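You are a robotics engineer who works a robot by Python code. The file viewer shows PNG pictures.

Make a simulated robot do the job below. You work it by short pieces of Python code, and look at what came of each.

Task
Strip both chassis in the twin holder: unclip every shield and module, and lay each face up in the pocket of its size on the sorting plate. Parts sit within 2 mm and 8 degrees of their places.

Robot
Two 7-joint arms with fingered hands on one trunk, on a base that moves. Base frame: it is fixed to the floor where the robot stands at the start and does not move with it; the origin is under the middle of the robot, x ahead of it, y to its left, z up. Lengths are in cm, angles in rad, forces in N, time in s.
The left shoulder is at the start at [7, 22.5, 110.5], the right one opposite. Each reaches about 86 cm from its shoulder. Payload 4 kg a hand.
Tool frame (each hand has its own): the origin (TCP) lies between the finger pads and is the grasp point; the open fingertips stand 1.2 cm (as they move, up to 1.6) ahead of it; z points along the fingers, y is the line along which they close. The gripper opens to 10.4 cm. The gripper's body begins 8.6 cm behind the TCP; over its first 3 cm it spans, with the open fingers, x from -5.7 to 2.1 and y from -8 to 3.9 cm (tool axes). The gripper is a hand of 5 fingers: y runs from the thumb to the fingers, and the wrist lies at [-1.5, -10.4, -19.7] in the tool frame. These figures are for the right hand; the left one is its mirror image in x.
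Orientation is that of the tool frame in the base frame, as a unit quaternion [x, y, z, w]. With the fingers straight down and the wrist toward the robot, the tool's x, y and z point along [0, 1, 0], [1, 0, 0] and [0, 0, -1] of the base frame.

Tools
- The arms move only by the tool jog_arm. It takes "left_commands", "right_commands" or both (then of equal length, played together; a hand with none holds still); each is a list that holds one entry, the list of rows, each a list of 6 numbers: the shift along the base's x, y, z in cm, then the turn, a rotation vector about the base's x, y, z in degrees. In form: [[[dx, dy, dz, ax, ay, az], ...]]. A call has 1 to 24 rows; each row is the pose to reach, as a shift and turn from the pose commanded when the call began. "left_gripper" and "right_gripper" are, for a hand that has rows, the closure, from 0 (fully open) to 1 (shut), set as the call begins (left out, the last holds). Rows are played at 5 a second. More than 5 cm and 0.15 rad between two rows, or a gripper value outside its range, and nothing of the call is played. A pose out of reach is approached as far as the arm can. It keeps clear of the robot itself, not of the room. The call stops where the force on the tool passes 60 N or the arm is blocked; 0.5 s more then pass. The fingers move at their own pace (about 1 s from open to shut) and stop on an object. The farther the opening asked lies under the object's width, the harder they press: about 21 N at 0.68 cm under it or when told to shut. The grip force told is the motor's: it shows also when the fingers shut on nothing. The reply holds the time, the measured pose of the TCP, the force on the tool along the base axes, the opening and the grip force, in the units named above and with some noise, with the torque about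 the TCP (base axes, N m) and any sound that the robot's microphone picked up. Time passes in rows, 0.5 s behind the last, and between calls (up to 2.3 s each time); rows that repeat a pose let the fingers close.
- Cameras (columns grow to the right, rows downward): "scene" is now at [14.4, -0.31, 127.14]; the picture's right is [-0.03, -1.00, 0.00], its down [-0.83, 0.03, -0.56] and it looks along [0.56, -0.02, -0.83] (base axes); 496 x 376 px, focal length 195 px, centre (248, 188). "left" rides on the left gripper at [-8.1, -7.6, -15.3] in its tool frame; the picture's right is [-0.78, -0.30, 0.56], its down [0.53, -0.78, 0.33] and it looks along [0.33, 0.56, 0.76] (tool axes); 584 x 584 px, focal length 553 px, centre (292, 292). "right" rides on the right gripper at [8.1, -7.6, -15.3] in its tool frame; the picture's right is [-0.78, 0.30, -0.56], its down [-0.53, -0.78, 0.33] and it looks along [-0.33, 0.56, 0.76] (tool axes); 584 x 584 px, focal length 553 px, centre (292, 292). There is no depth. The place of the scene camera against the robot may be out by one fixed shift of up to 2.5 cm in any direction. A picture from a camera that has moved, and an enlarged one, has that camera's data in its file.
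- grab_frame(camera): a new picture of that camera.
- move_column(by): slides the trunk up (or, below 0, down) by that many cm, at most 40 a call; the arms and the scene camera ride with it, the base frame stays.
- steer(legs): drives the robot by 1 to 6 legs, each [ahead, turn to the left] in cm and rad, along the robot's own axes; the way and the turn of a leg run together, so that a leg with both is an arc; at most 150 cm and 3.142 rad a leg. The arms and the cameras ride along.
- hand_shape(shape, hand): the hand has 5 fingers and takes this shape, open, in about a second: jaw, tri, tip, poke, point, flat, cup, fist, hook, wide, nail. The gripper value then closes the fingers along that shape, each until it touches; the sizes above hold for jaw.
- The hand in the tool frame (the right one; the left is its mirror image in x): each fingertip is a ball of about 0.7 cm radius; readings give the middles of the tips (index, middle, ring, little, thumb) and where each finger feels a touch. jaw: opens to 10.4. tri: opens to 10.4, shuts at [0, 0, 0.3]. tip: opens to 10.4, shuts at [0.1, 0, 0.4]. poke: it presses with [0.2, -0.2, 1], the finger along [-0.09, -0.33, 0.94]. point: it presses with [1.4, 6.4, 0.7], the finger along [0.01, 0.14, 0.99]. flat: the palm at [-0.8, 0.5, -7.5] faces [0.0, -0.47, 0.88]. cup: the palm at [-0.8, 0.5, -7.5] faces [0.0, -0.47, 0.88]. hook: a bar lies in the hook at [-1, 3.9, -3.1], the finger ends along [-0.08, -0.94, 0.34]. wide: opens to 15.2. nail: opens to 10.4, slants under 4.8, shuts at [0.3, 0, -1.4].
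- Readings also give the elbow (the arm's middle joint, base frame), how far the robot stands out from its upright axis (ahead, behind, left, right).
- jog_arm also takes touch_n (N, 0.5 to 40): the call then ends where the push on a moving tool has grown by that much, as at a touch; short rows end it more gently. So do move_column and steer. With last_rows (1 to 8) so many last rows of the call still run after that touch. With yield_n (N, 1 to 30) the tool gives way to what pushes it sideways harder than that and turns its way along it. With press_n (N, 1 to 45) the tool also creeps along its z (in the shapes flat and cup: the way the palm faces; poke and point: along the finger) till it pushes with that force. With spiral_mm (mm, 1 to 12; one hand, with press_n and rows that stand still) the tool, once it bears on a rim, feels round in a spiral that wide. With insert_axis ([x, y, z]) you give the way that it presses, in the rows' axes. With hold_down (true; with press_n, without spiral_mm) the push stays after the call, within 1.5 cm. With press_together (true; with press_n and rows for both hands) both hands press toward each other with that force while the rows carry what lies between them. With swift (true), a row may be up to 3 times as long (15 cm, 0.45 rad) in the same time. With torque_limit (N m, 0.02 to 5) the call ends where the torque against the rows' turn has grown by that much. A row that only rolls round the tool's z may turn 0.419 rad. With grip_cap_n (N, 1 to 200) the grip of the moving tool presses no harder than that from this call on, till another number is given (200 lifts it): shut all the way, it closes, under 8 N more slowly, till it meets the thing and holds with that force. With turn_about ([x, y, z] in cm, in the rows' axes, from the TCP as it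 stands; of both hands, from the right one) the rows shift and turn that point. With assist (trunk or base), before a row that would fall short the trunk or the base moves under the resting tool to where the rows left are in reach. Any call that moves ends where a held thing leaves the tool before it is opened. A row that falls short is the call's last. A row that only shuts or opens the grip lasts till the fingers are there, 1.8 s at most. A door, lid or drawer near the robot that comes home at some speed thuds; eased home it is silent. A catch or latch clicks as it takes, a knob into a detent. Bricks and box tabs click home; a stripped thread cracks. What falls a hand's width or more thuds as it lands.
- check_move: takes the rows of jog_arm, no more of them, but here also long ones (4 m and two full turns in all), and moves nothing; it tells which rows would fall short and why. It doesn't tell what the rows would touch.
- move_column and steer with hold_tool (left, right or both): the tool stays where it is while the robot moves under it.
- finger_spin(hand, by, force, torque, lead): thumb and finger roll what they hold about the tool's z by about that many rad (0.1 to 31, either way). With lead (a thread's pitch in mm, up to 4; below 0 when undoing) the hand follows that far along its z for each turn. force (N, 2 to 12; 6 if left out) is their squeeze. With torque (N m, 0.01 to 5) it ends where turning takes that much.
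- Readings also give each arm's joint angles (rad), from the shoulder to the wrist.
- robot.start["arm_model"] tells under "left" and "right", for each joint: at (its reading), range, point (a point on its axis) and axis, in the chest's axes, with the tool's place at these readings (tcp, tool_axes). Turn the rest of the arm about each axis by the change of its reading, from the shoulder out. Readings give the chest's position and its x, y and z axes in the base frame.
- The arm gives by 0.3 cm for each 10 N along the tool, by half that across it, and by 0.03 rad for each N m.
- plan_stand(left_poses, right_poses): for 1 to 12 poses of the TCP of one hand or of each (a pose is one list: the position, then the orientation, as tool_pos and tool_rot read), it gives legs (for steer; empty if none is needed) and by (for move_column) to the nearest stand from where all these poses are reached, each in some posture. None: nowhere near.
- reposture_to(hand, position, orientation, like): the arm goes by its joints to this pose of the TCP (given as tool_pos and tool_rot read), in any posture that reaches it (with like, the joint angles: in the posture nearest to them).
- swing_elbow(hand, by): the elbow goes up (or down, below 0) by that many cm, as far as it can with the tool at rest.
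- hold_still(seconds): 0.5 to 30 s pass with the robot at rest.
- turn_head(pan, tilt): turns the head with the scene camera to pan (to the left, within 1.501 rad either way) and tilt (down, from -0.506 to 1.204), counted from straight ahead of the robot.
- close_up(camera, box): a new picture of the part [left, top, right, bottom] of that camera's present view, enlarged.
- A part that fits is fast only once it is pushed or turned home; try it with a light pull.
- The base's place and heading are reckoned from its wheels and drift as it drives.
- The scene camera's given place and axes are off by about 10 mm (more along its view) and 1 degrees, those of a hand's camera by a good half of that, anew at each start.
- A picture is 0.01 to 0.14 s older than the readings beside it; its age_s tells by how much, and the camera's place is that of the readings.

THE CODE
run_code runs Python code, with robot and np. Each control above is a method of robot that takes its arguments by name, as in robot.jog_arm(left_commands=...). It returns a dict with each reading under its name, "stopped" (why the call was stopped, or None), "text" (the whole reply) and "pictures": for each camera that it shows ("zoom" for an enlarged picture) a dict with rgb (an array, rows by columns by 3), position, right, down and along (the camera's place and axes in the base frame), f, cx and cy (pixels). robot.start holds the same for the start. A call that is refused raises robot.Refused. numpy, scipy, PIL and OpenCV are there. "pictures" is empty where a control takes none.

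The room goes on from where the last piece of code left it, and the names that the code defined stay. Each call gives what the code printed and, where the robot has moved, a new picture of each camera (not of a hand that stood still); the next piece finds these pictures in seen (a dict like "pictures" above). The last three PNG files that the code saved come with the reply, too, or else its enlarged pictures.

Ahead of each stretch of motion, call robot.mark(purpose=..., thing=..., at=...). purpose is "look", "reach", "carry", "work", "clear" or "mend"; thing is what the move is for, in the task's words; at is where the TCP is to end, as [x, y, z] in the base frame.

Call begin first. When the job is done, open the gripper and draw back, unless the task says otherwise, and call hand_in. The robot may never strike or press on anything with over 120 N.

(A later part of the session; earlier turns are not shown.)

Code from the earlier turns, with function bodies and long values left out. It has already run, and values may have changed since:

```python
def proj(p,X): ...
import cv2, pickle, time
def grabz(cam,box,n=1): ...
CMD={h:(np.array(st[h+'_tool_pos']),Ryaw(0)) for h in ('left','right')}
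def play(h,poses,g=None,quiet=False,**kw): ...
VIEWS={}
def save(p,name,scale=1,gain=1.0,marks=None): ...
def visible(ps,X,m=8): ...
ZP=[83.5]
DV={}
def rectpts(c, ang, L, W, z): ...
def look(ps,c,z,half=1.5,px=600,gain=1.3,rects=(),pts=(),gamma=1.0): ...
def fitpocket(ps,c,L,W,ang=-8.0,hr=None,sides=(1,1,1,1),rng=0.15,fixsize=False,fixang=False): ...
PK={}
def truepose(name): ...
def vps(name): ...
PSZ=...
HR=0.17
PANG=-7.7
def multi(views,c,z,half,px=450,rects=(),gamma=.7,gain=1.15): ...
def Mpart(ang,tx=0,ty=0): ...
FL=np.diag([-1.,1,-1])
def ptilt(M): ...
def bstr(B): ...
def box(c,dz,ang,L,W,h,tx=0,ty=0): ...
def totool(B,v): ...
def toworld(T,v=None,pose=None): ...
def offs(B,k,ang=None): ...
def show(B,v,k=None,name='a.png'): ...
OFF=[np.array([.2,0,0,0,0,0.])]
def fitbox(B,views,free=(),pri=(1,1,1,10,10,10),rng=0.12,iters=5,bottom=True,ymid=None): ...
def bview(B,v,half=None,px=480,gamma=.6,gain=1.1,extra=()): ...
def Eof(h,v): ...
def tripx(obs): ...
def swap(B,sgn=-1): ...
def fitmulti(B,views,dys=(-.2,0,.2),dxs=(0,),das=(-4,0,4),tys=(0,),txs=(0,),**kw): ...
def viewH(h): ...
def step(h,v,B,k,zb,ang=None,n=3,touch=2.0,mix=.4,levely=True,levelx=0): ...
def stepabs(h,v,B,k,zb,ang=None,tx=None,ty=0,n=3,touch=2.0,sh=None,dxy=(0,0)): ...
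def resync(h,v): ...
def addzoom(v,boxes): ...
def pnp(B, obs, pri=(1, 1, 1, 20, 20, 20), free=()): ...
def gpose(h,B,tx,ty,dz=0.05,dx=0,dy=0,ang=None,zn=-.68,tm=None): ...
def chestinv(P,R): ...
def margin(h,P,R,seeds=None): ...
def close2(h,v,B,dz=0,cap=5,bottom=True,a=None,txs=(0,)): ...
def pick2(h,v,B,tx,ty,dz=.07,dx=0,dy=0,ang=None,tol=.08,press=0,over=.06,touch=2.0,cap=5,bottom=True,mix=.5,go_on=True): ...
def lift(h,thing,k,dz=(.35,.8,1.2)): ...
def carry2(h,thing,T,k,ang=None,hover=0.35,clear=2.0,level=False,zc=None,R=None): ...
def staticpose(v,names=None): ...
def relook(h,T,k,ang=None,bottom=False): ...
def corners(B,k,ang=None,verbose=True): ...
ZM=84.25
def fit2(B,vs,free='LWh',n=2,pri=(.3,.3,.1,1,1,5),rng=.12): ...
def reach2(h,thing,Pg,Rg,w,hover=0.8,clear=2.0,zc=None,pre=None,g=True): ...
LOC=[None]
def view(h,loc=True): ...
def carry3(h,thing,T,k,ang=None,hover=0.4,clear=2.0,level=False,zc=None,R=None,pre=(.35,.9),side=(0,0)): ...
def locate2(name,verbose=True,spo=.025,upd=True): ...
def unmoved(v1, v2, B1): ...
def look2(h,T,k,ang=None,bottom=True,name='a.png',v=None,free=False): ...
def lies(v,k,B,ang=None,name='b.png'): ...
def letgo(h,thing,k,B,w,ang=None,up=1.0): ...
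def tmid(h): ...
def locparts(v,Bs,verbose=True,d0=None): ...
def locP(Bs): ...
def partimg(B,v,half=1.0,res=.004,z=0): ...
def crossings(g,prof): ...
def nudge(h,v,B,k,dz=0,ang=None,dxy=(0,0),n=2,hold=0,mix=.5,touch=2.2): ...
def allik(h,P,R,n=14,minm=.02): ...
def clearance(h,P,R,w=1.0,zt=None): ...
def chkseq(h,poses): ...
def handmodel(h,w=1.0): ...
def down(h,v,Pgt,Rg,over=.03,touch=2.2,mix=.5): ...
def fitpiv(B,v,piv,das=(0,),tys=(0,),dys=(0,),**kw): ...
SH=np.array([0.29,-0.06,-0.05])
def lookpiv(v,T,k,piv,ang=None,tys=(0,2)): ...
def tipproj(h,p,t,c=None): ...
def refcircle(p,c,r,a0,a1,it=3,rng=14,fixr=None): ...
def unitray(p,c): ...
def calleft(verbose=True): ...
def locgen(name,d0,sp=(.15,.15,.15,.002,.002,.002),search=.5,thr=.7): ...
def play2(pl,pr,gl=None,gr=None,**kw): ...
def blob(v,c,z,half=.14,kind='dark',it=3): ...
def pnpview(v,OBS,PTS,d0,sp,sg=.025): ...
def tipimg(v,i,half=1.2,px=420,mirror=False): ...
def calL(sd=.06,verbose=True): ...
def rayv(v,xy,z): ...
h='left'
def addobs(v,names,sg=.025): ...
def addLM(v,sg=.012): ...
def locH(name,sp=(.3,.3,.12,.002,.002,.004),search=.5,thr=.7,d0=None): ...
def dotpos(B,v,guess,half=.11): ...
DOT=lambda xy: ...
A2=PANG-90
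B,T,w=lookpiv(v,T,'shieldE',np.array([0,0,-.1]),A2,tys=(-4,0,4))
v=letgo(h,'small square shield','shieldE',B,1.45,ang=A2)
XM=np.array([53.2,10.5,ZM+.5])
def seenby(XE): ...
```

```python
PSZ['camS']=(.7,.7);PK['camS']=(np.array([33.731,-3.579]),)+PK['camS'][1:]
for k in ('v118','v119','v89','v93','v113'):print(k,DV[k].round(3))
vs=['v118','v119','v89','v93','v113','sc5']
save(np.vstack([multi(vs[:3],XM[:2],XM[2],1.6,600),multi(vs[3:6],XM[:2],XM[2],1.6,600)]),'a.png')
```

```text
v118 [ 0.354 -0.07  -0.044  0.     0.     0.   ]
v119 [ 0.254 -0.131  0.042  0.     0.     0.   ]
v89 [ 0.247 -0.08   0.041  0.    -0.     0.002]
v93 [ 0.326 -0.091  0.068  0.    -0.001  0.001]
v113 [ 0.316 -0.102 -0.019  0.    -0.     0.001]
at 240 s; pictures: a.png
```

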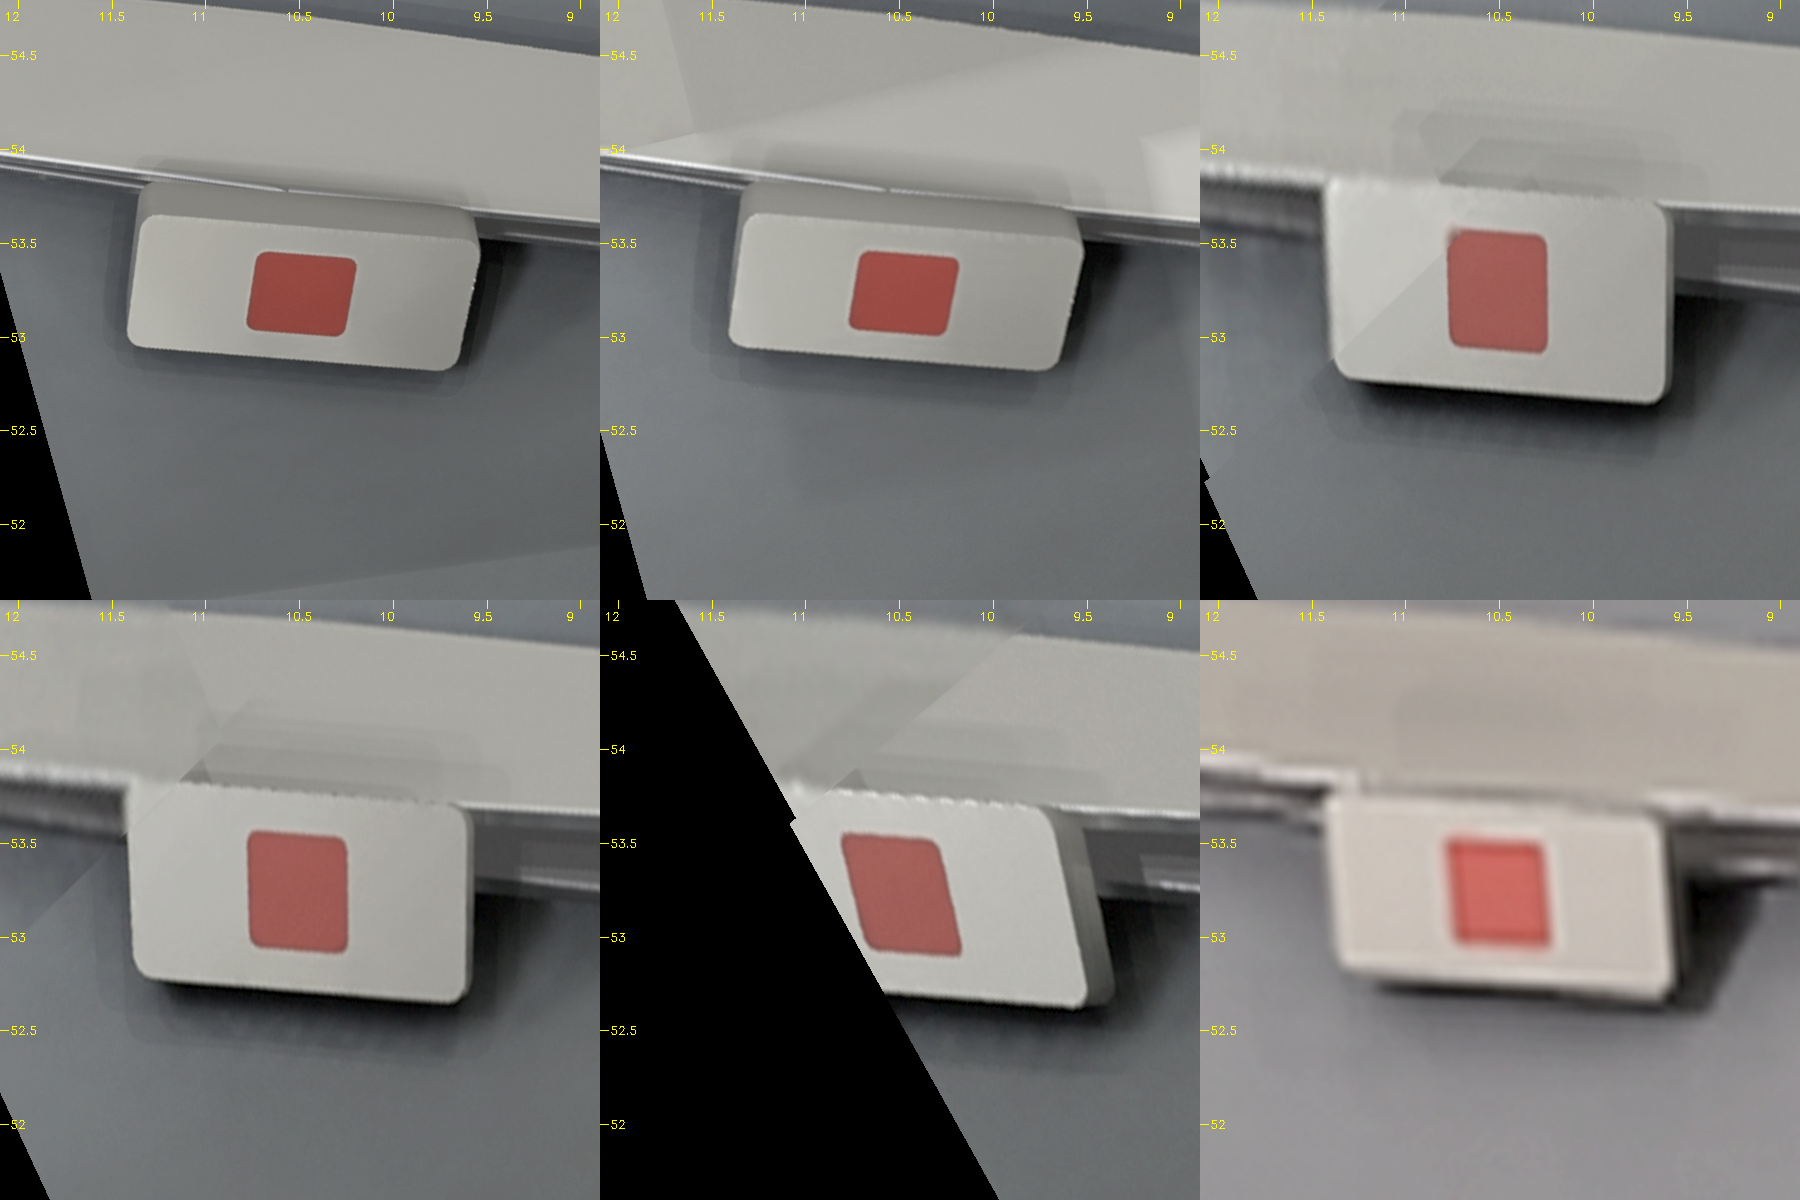

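```python
vs=['v118','v119','v89','v93','v113','sc5']
obs=[(k,blob(k,(53.24,10.49),XM[2],.45,'red'),XM[2]) for k in ['v118','v119','v89','v93','sc5']];print(obs,tripx(obs))
c=tripx(obs)[0];best=None
for tx in (35,42,50):
    S=box(c,c[2]-ZP[0],-4,1.8,.8,.38,tx=tx)
    f=fitbox(S,vs,pri=(.1,.1,.05,8,3,3),rng=.08,bottom=False);f=fitbox(f,vs,pri=(.1,.1,.05,8,3,3),rng=.04,free='LW',bottom=False);print(bstr(f))
    if best is None or f['q']*f['n']>best['q']*best['n']:best=f
BM=best
save(np.vstack([np.hstack([bview(BM,k,px=600) for k in vs[:3]]),np.hstack([bview(BM,k,px=600) for k in vs[3:]])]),'a.png')
```

```text
[('v118', array([53.232, 10.493]), np.float64(84.75)), ('v119', array([53.237, 10.48 ]), np.float64(84.75)), ('v89', array([53.249, 10.51 ]), np.float64(84.75)), ('v93', array([53.244, 10.511]), np.float64(84.75)), ('sc5', array([53.239, 10.509]), np.float64(84.75))] (array([53.223, 10.5  , 84.781]), [np.float64(0.003597977947145223), np.float64(0.015926149993139963), np.float64(0.006400213472354229), np.float64(0.008903475927242159), np.float64(0.0052472510913775475)])
c [53.225 10.492 84.78 ] (top-plate 0.060) ang -5.55 tilt [46.9  1.4] L 1.812 W 0.833 h 0.380 q 0.96 n 346 sdz 0.009
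c [53.225 10.493 84.78 ] (top-plate 0.060) ang -5.52 tilt [46.8  1.3] L 1.813 W 0.833 h 0.380 q 0.96 n 346 sdz 0.009
c [53.225 10.492 84.78 ] (top-plate 0.060) ang -5.53 tilt [46.8  1.3] L 1.812 W 0.833 h 0.380 q 0.96 n 346 sdz 0.009
at 240 s; pictures: a.png
```

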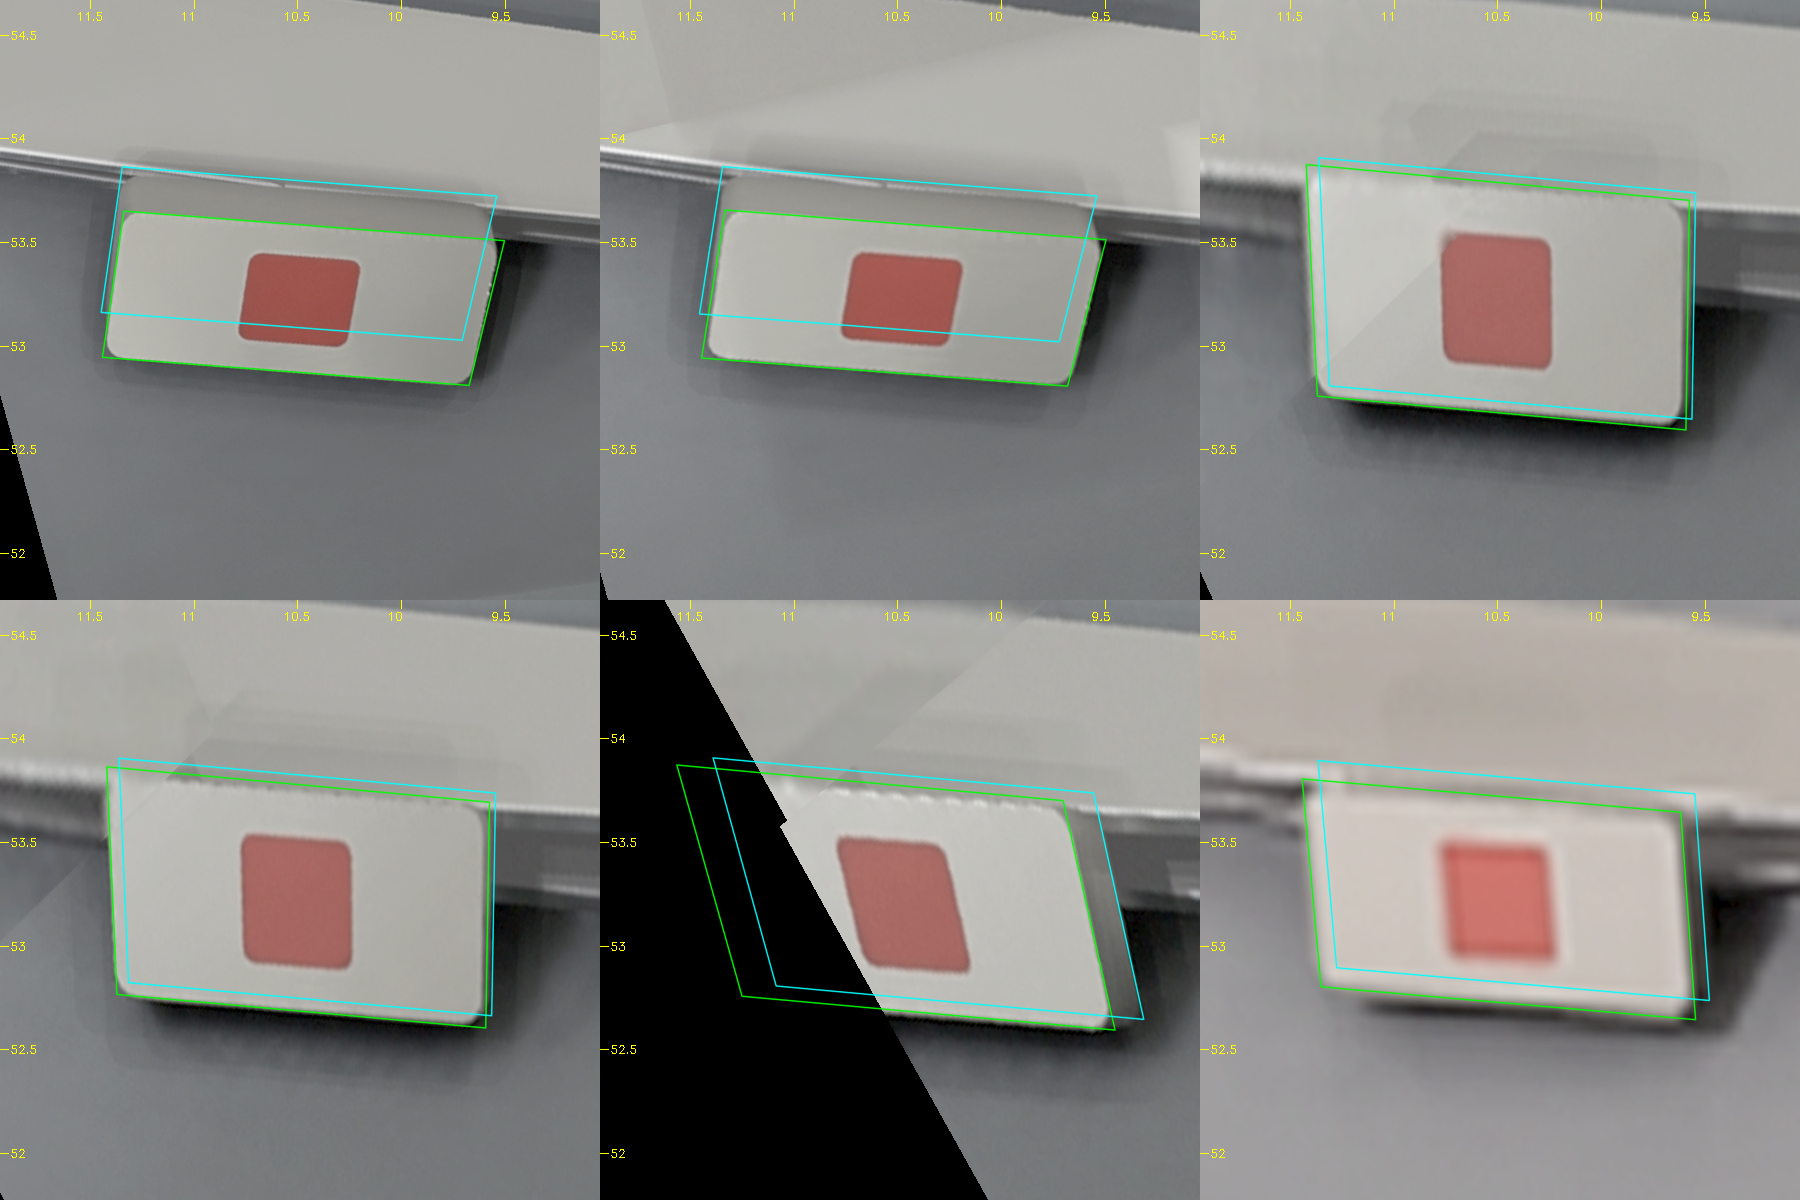

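```python
BM=dict(BM,L=1.8,W=.8,h=.34);BM=fitbox(BM,vs,pri=(.1,.1,.05,8,3,3),rng=.04,bottom=False)
for k in ('v118','v93'):
    g,I=partimg(BM,k,.4,.004);n=len(g)//2;a=I[...,0].astype(float)-I[...,1];print(crossings(g,a[n-20:n+20].mean(0)),crossings(g,a[::-1,n-20:n+20].mean(1)))
BM['feat']=[(0,0,.535,.48,0)];BM['featvec']=(.4,-.65,-.65)
BM=fitbox(BM,vs,pri=(.1,.1,.05,8,3,3),rng=.04,bottom=True,free='h');print(bstr(BM))
BM2=swap(BM,-1);print(bstr(BM2))
Pg,Rg=gpose(h,BM2,0,22,dz=.14,zn=-.7,tm=[0.08,-0.07],ang=-94.5);print(Pg,Rg.round(2),margin(h,Pg,Rg),clearance(h,Pg,Rg,2.0))
S=handmodel(h,2.0);X=Pg+S[:,:3]@Rg.T;print(np.c_[X,X[:,2]-S[:,3]-ZM].round(2)[[0,1,2,4,15,16,17]])
Rp=Mpart(A2,0,-22)@FL;print(margin(h,np.array([34,-.7,84.3]),Rp))
save(np.hstack([look(vps(k),(53.8,9),ZM+.6,5,900,gamma=.7) for k in ('v118','sc5')]),'a.png')
```

```text
[-0.269  0.263] [-0.24   0.233]
[-0.283  0.244] [-0.231  0.238]
c [53.23  10.493 84.755] (top-plate 0.035) ang -5.14 tilt [43.   0.8] L 1.800 W 0.800 h 0.359 q 0.81 n 676 sdz 0.003
c [53.23  10.493 84.755] (top-plate 0.035) ang -94.44 tilt [-0.8 43. ] L 0.800 W 1.800 h 0.359 q 0.81 n 676 sdz 0.003
[53.562 10.399 83.916] [[ 0.92 -0.08  0.37]
 [-0.07 -1.   -0.03]
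 [ 0.37  0.   -0.93]] (np.float64(0.83), array([ 0.81,  0.73, -1.11,  1.68,  1.34, -0.86, -1.07])) (np.float64(4.61), 6, np.float64(2.11), 2)
[[52.65  8.77 85.06  0.11]
 [52.95  7.24 85.6   0.5 ]
 [52.28  6.09 87.31  2.11]
 [53.55  7.79 87.44  2.29]
 [52.92 12.41 85.21  0.21]
 [53.01 14.56 85.83  0.63]
 [51.33 15.39 88.79  3.24]]
(np.float64(0.78), array([ 0.92,  0.5 , -1.37,  1.74,  1.65, -1.15, -0.54]))
at 240 s; pictures: a.png
```

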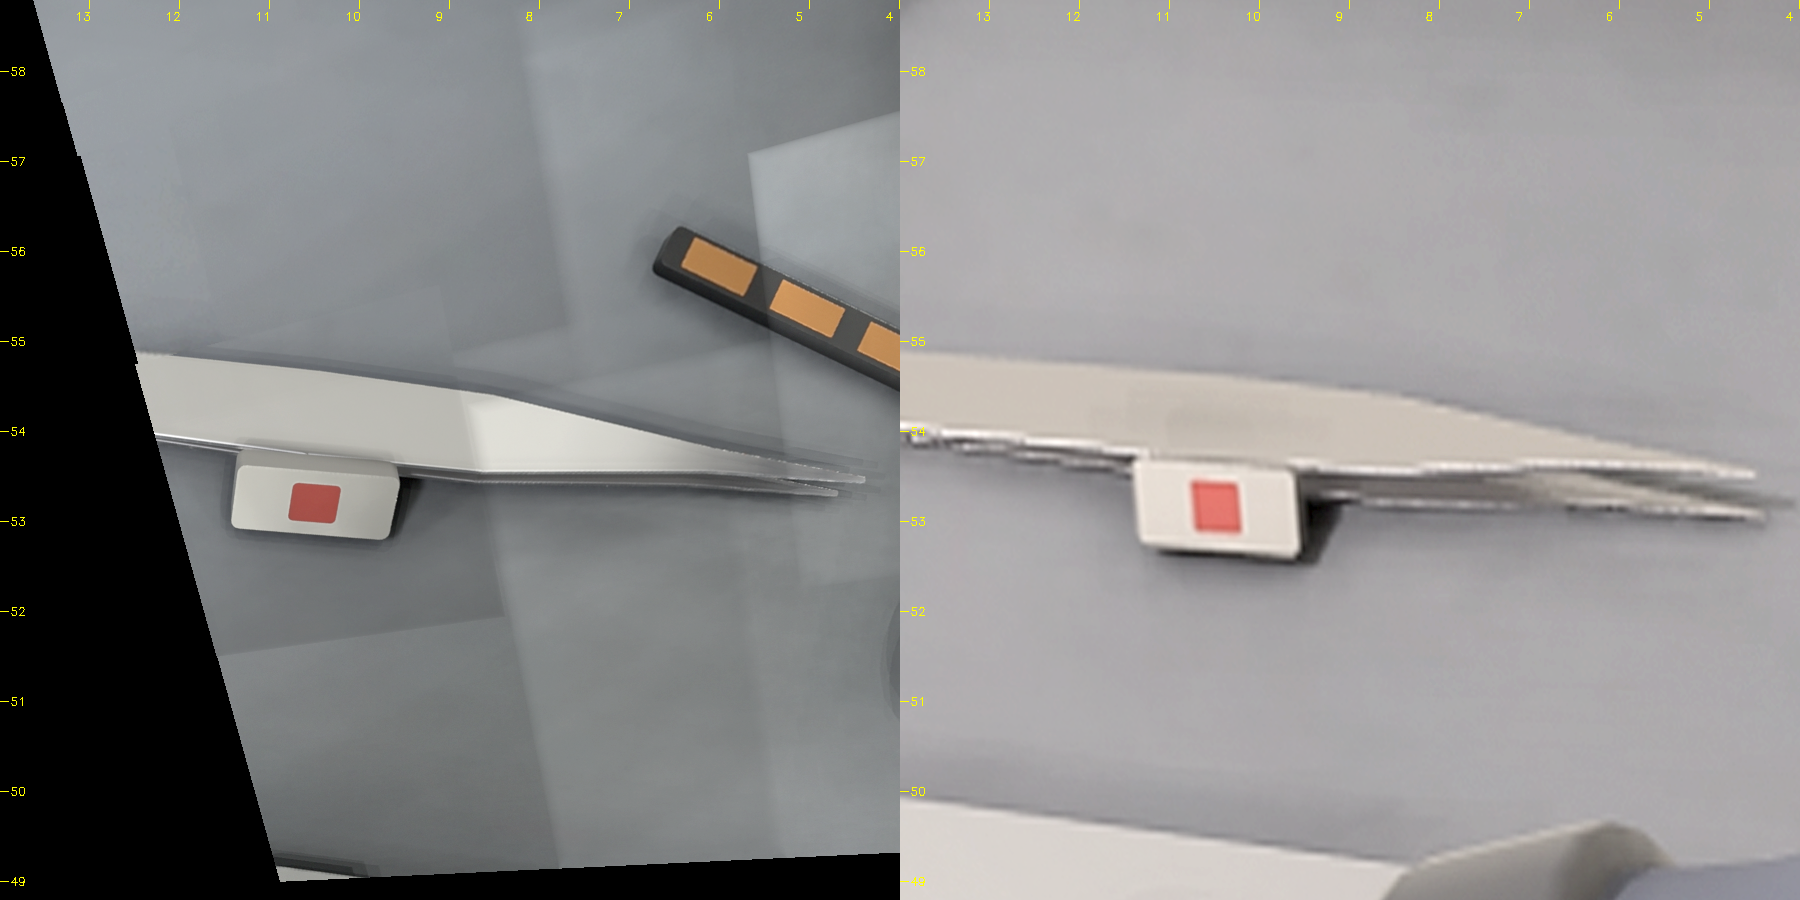

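```python
BM['feat']=[(0,0,.53,.472,0)];BM['h']=.35
BM=fitbox(BM,vs,pri=(.1,.1,.05,8,3,3),rng=.03,bottom=False);print(bstr(BM));BM2=swap(BM,-1)
Pg,Rg=gpose(h,BM2,0,21,dz=.14,zn=-.7,tm=[0.08,-0.07],ang=-94.5)
SH[:]=[.23,-.15,.08]
r=reach2(h,'bar motor module',Pg-SH,Rg,2.0,hover=.9,zc=ZP[0]+2.6)
LOC[0]=lambda n:(DV.__setitem__(n,OFF[0].copy()),locH(n,sp=(.12,.12,.06,.002,.002,.003)))
v=view(h);P,R=truepose(v);print(P,P-CMD[h][0])
B=fitmulti(BM2,[v],dys=(-.1,0,.1),dxs=(-.1,0,.1),das=(0,),pri=(.1,.1,.01,2,3,3),rng=.06);print(bstr(B));show(B,v)
```

```text
c [53.231 10.494 84.754] (top-plate 0.034) ang -4.98 tilt [42.9  0.7] L 1.800 W 0.800 h 0.350 q 0.84 n 526 sdz 0.003
t 242.8 stop None P [53.19 10.65 84.68] cmd-err [-0.124  0.099 -0.058] rot-err [ 0.05  0.13 -0.15] F [-1.0, 0.3, 0.0] w 1.99 gf 0.0 tips [-0.28, 1.74, -1.39] [-0.36, -1.85, -1.52] q [0.948, 0.773, -1.293, 1.696, 1.419, -0.777, -1.026]
   | left joints allow a turn about the tool's z of: [3.316, -2.618]
v144 16 11 med 0.019 [ 0.326 -0.25  -0.049] [-0.036  0.075  0.13 ] P [53.519 10.475 84.717] vs cmd [ 0.205 -0.076 -0.022] [ 0.05  0.13 -0.01]
[53.519 10.475 84.717] [ 0.205 -0.076 -0.022]
c [53.219 10.546 84.755] (top-plate 0.035) ang -94.48 tilt [-0.6 41.5] L 0.800 W 1.800 h 0.350 q 1.00 n 63 sdz 0.010
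at 243 s; pictures: scene, left, a.png
```

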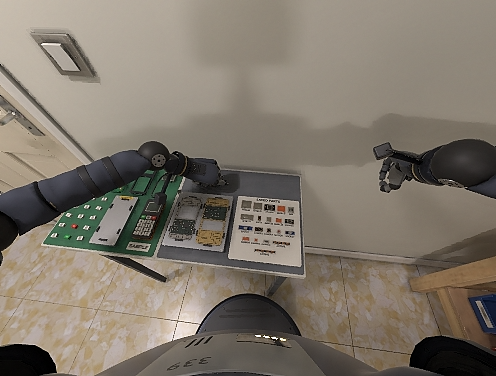

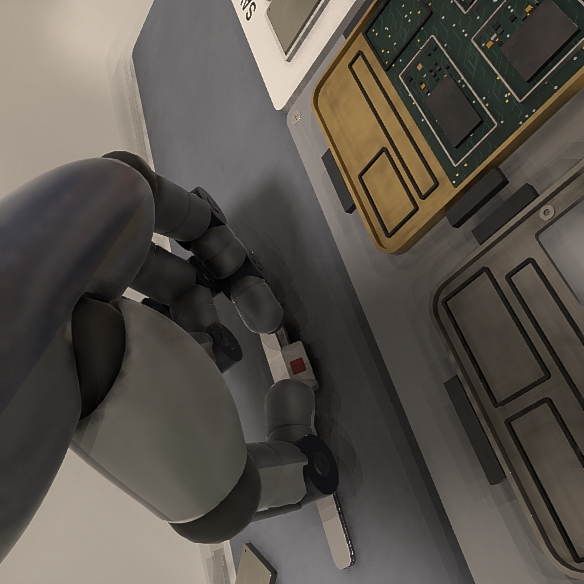

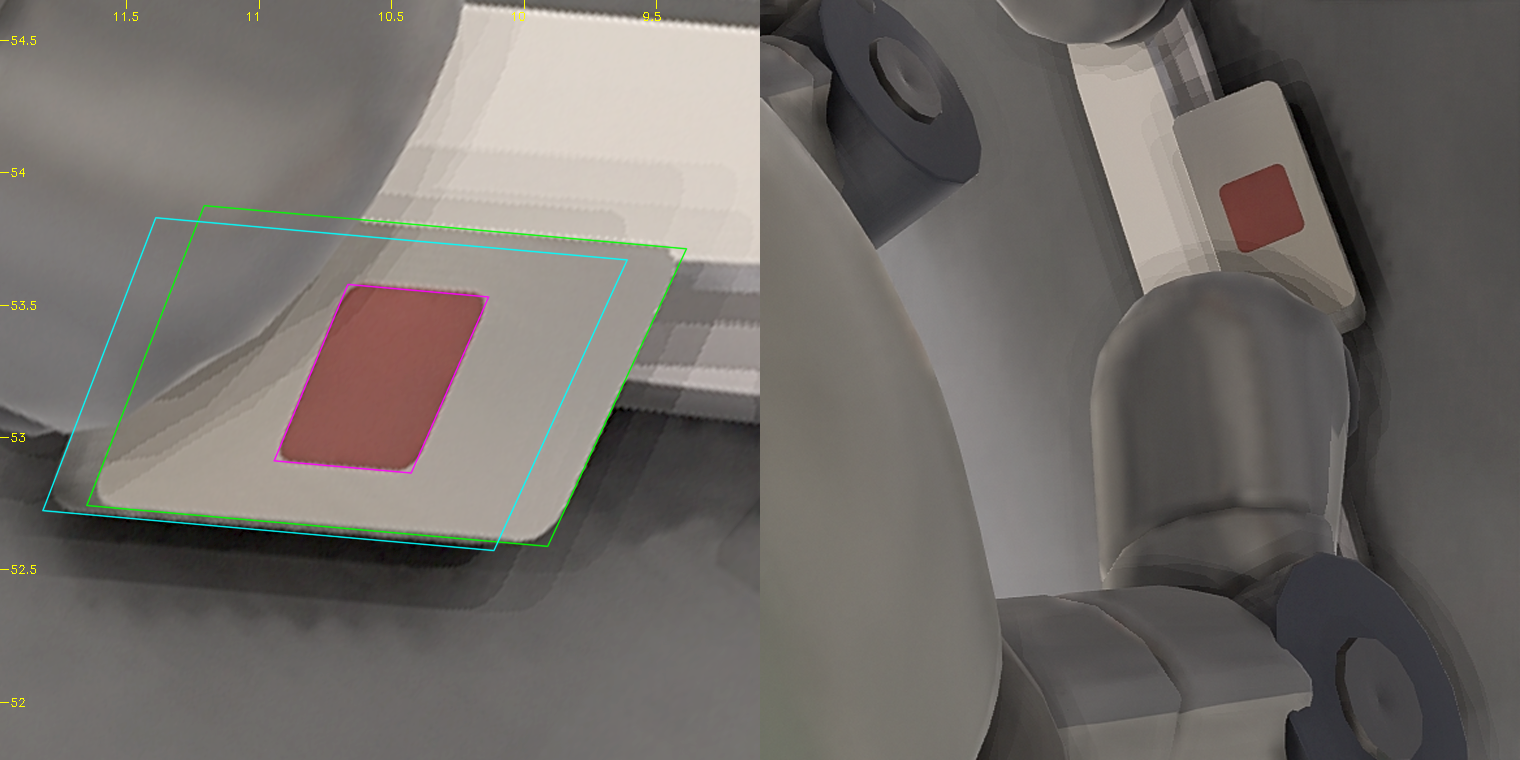

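```python
BM2=dict(BM2,M=B['M']);DV[v][:3]-=B['c']-BM2['c'];print(Eof(h,v))
Pg,Rg=gpose(h,BM2,0,21,dz=.14,zn=-.7,tm=[0.08,-0.07],ang=-94.5)
SH[:]=[.21,-.15,.07]
def LOCHP(Bs):
    def f(n):
        DV[n]=OFF[0].copy();locH(n,sp=(.12,.12,.06,.002,.002,.003))
    return f
v,r=down(h,v,Pg,Rg,over=0,mix=.3)
B=fitmulti(BM2,[v],dys=(-.1,0,.1),dxs=(-.1,0,.1),das=(0,),pri=(.1,.1,.01,2,3,3),rng=.06);print(bstr(B));T=totool(B,v);print('top',T['c'],'grip point',T['c']-.2*T['M'][:,2]);show(B,v)
```

```text
[ 0.217 -0.128 -0.023]
t 243.9 stop None P [53.2  10.49 83.8 ] cmd-err [-0.128 -0.055 -0.073] rot-err [ 0.19  0.13 -0.24] F [-0.4, -0.4, 0.1] w 1.99 gf 0.0 tips [-0.28, 1.74, -1.39] [-0.36, -1.85, -1.52] q [0.937, 0.763, -1.297, 1.681, 1.415, -0.766, -1.038]
   | left joints allow a turn about the tool's z of: [3.316, -2.618]
v145 14 11 med 0.017 [ 0.356 -0.11   0.065] [-0.038  0.021 -0.022] P [53.565 10.346 83.861] vs cmd [ 0.237 -0.198 -0.011] [-0.    0.2  -0.06]
vs goal [ 0.025 -0.055 -0.054]
c [53.157 10.537 84.688] (top-plate -0.032) ang -94.48 tilt [-0.6 44.1] L 0.800 W 1.800 h 0.350 q 0.95 n 77 sdz 0.010
top [-0.1   -0.157 -0.922] grip point [-0.022 -0.159 -0.739]
at 244 s; pictures: scene, left, a.png
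```

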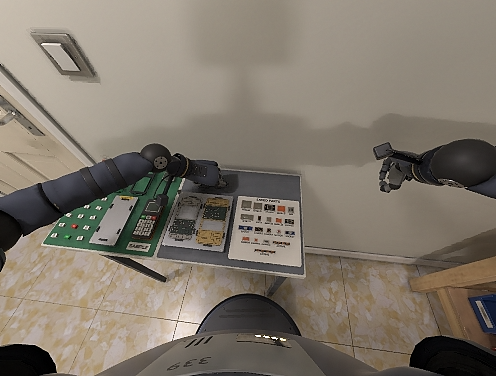

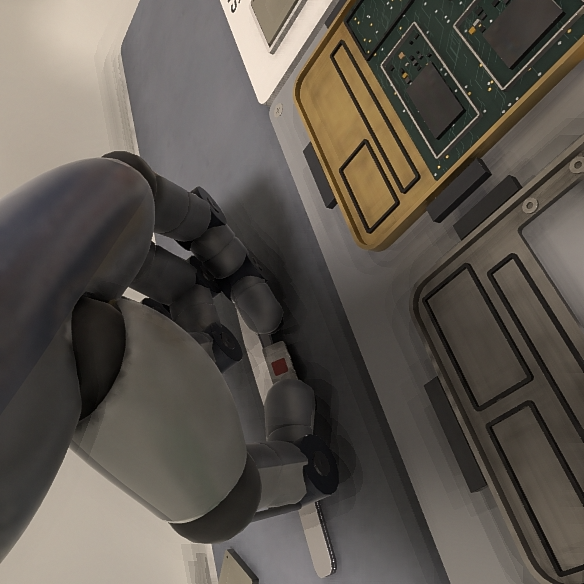

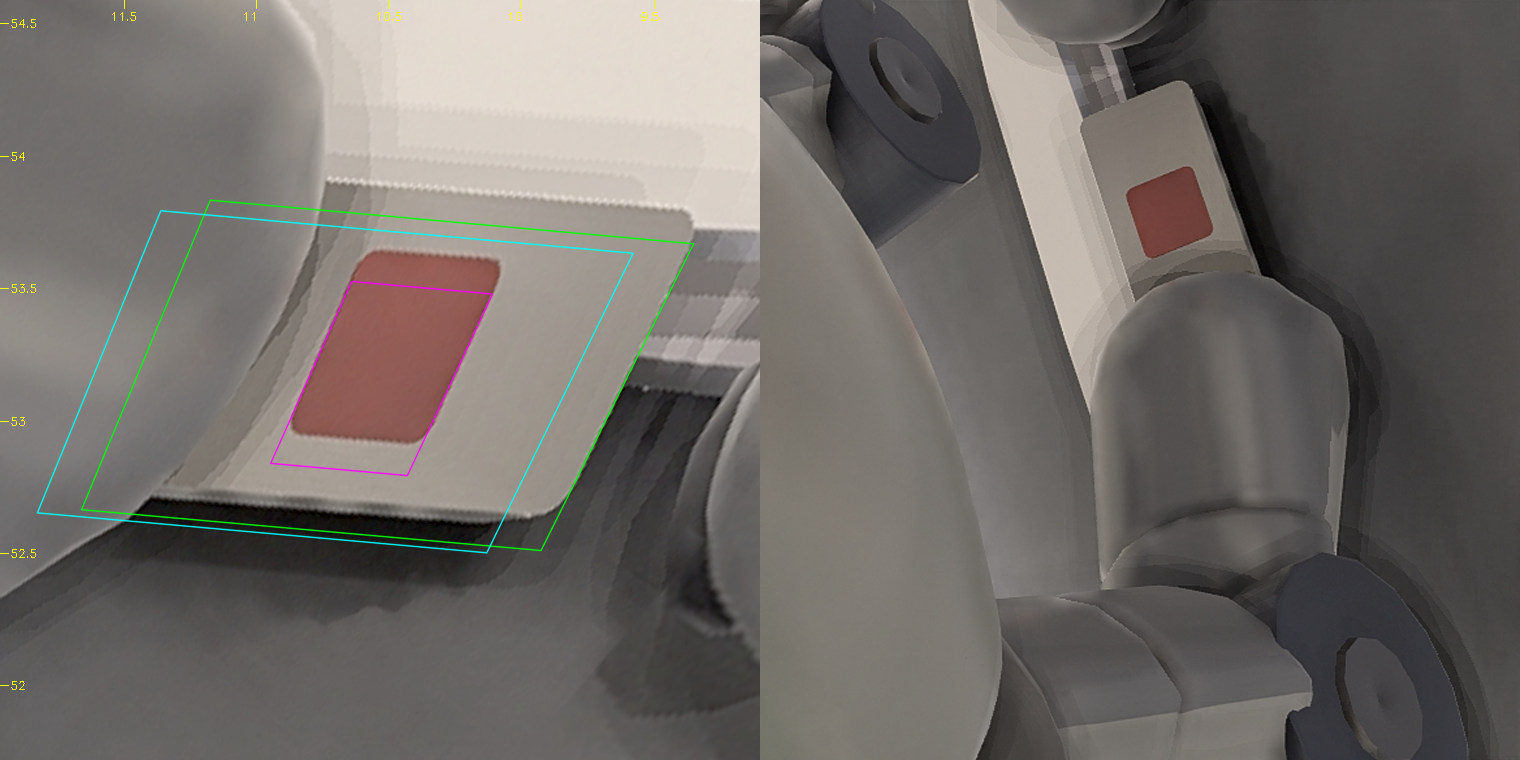

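```python
B=fitbox(BM2,[v],pri=(.1,.1,.01,2,3,3),rng=.07,bottom=False);print(bstr(B));T=totool(B,v);gp=T['c']-.2*T['M'][:,2];print('top',T['c'],'grip point',gp)
if B['q']>.85 and abs(gp[0]-.08)<.1 and abs(gp[1]+.07)<.13:
    P,R=CMD[h];play(h,[(P,R)]*4,g=1.0,grip_cap_n=5)
    v=view(h);B1=B
    B=fitmulti(B1,[v],dys=(-.12,0,.12),das=(0,),pri=(.1,.1,.02,2,4,3),rng=.06,bottom=False);print(bstr(B));T=totool(B,v);print('top',T['c'],'grip point',T['c']-.2*T['M'][:,2])
show(B,v)
```

```text
c [53.203 10.543 84.752] (top-plate 0.032) ang -94.37 tilt [-0.4 40.4] L 0.800 W 1.800 h 0.350 q 0.95 n 94 sdz 0.010
top [-0.036 -0.167 -0.967] grip point [ 0.031 -0.169 -0.778]
t 245.3 stop None P [53.21 10.48 83.84] cmd-err [-0.118 -0.065 -0.033] rot-err [ 0.19  0.13 -0.24] F [0.1, -0.2, 0.7] w 1.2 gf 5.4 tips [-0.39, 1.33, -1.32] [-0.35, -1.53, -1.52] q [0.937, 0.763, -1.297, 1.681, 1.415, -0.766, -1.037]
   | left_mean force: [-0.18, -0.09, 0.16]
   | left_touch: [[0.11, 0.83, -0.69], -, -, -, [0.07, -0.98, -0.74]]
   | right_mean force: [-0.03, 0.08, 0.0]
   | left joints allow a turn about the tool's z of: [3.316, -2.618]
v146 16 12 med 0.020 [ 0.356 -0.11   0.058] [-0.058  0.029  0.014] P [53.574 10.327 83.893] vs cmd [ 0.246 -0.218  0.02 ] [-0.04  0.19 -0.03]
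c [53.2   10.48  84.747] (top-plate 0.027) ang -95.69 tilt [-0.5 34. ] L 0.800 W 1.800 h 0.350 q 0.92 n 62 sdz 0.019
top [-0.057 -0.122 -0.935] grip point [-0.011 -0.122 -0.741]
at 245 s; pictures: scene, left, a.png
```

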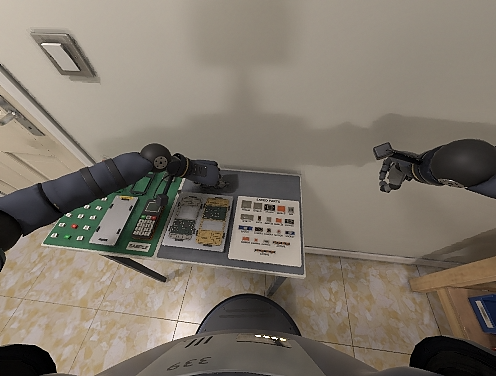

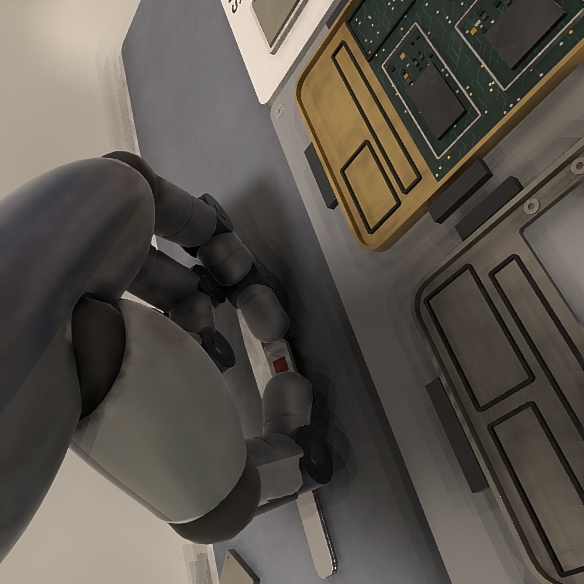

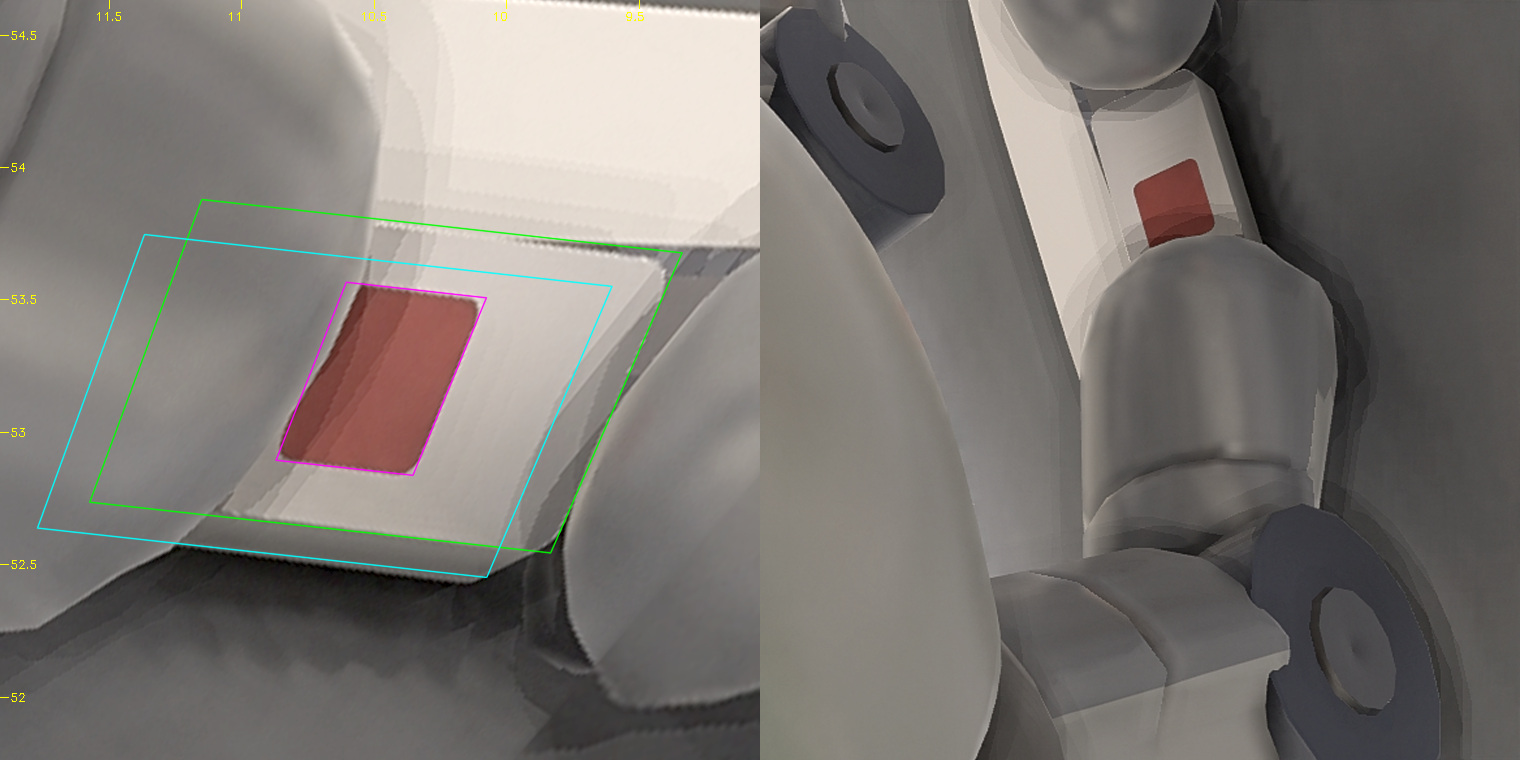

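```python
B=fitpiv(B,v,np.array([0,0,-.18]),tys=(-3,-6,-9),pri=(.1,.1,.03,2,6,3),rng=.05,bottom=True);print(bstr(B));T=totool(B,v);print('top',T['c'],'grip point',T['c']-.2*T['M'][:,2],ptilt(FL@T['M']))
show(B,v)
```

```text
c [53.191 10.489 84.755] (top-plate 0.035) ang -96.54 tilt [-0.4 31.5] L 0.800 W 1.800 h 0.350 q 0.88 n 80 sdz 0.026
top [-0.062 -0.131 -0.946] grip point [-0.025 -0.128 -0.749] [ 0.3 10.7]
at 245 s; pictures: a.png
```

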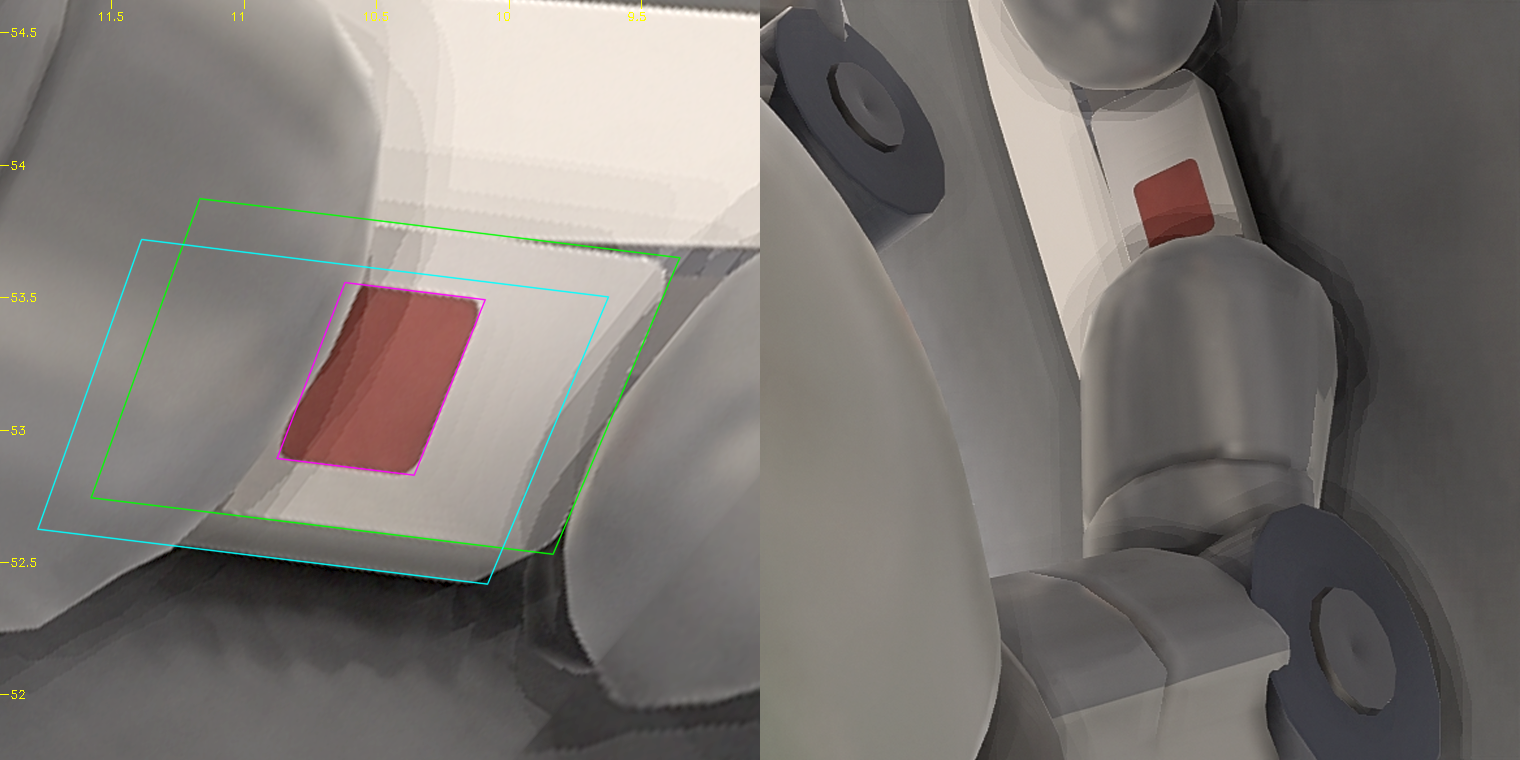

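```python
SH[:]=[.2,-.18,.03]
r=carry3(h,'bar motor module',T,'motor',ang=A2,hover=.45,clear=2.6,R=Mpart(A2,0,-8)@FL,pre=(.35,.9),side=(-.25,0))
LOC[0]=lambda n:locate2(n,upd=False)
v=view(h);B=fitpiv(toworld(T,v),v,np.array([0,0,-.18]),tys=(3,0,-4,-8),pri=(.1,.1,.02,2,8,3),rng=.05,bottom=True);print(bstr(B));T2=totool(B,v);print(T2['c'],ptilt(FL@T2['M']));offs(B,'motor',A2);show(B,v,'motor')
```

```text
t 248.4 stop None P [33.76 -0.67 84.86] cmd-err [-0.108 -0.027  0.146] rot-err [ 0.16 -0.08 -0.15] F [0.0, 0.1, -0.5] w 1.2 gf 5.5 tips [-0.27, 1.32, -1.3] [-0.35, -1.53, -1.52] q [0.935, 0.585, -1.429, 1.955, 1.372, -1.004, -0.4]
   | left_touch: [[0.13, 0.84, -0.72], -, -, -, [0.08, -0.95, -0.73]]
   | left joints allow a turn about the tool's z of: [2.967, -1.745]
v147 n 15 0 med 0.0012 P [34.142 -0.718 84.804] yaw -95.73 vs cmd [ 0.273 -0.075  0.089] [ 0.18  0.04 -0.01] dv [ 0.328 -0.337  0.071] po [ 0.265 -0.077]
c [34.25  -0.591 85.748] (top-plate 1.028) ang -95.71 tilt [0.3 2.3] L 0.800 W 1.800 h 0.350 q 0.97 n 78 sdz 0.019
[-0.038 -0.14  -0.948] [ 0.5 10.4]
   off pocket [0.097 0.111] turn 1.99 bottom over rim 0.508
at 248 s; pictures: scene, left, a.png
```

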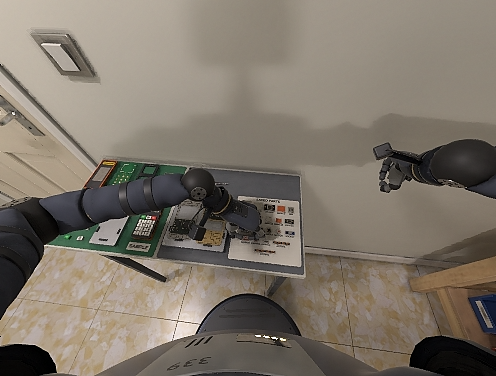

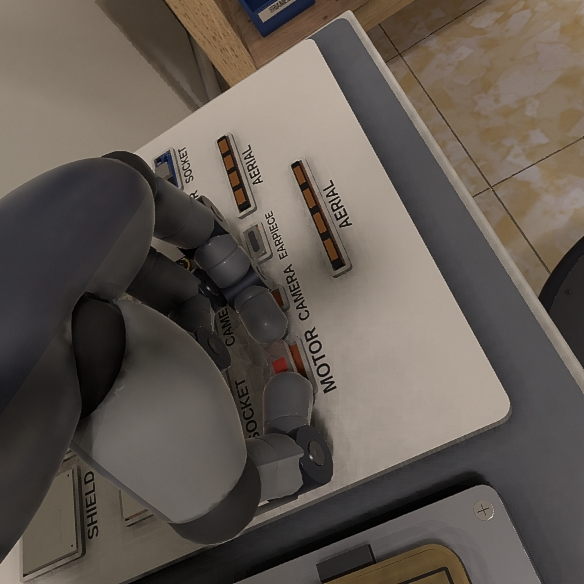

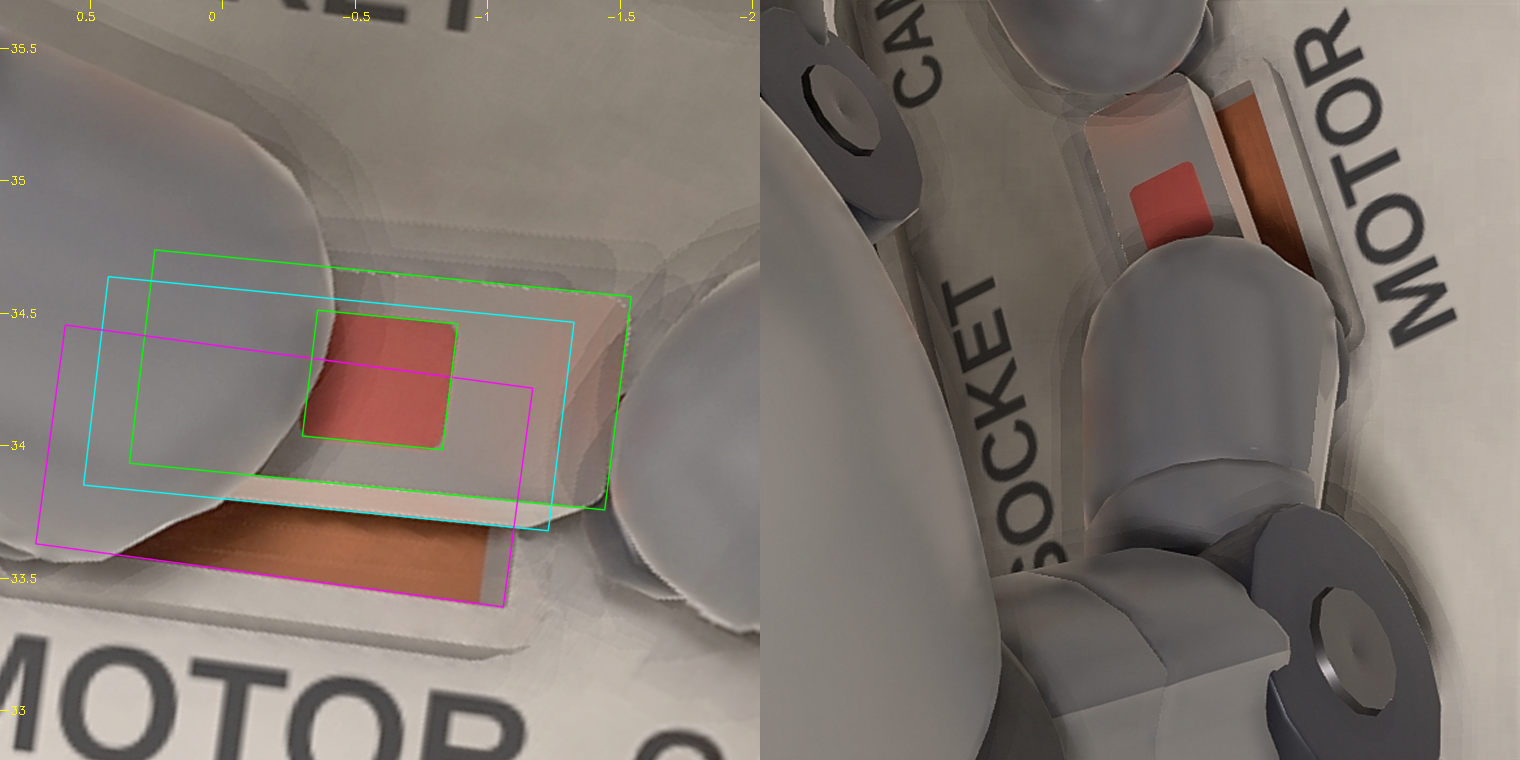

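```python
def scz(name,X,extra=([232,195,305,269],[235,225,295,269])):
    p=robot.grab_frame(camera='scene')['pictures']['scene'];VIEWS[name]={'h':'scene','ps':[p]};DV[name]=DV['sc5'].copy();u,v_=proj(vps(name)[0],X).round().astype(int)
    VIEWS[name]['ps']=[grabz('scene',[int(u-30),int(v_-23),int(u+30),int(v_+23)],4)]+[grabz('scene',b,2) for b in extra]
    locgen(name,DV['sc5'].copy());return name
s=scz('sc6',B['c']);save(np.hstack([bview(B,s,half=2,px=700),cv2.resize(VIEWS[s]['ps'][0]['rgb'],(924,700),interpolation=cv2.INTER_CUBIC)]),'a.png')
```

```text
sc6 31 6 med 0.003 [ 0.194 -0.071 -0.052] [-0.006 -0.09   0.012]
at 248 s; pictures: a.png
```

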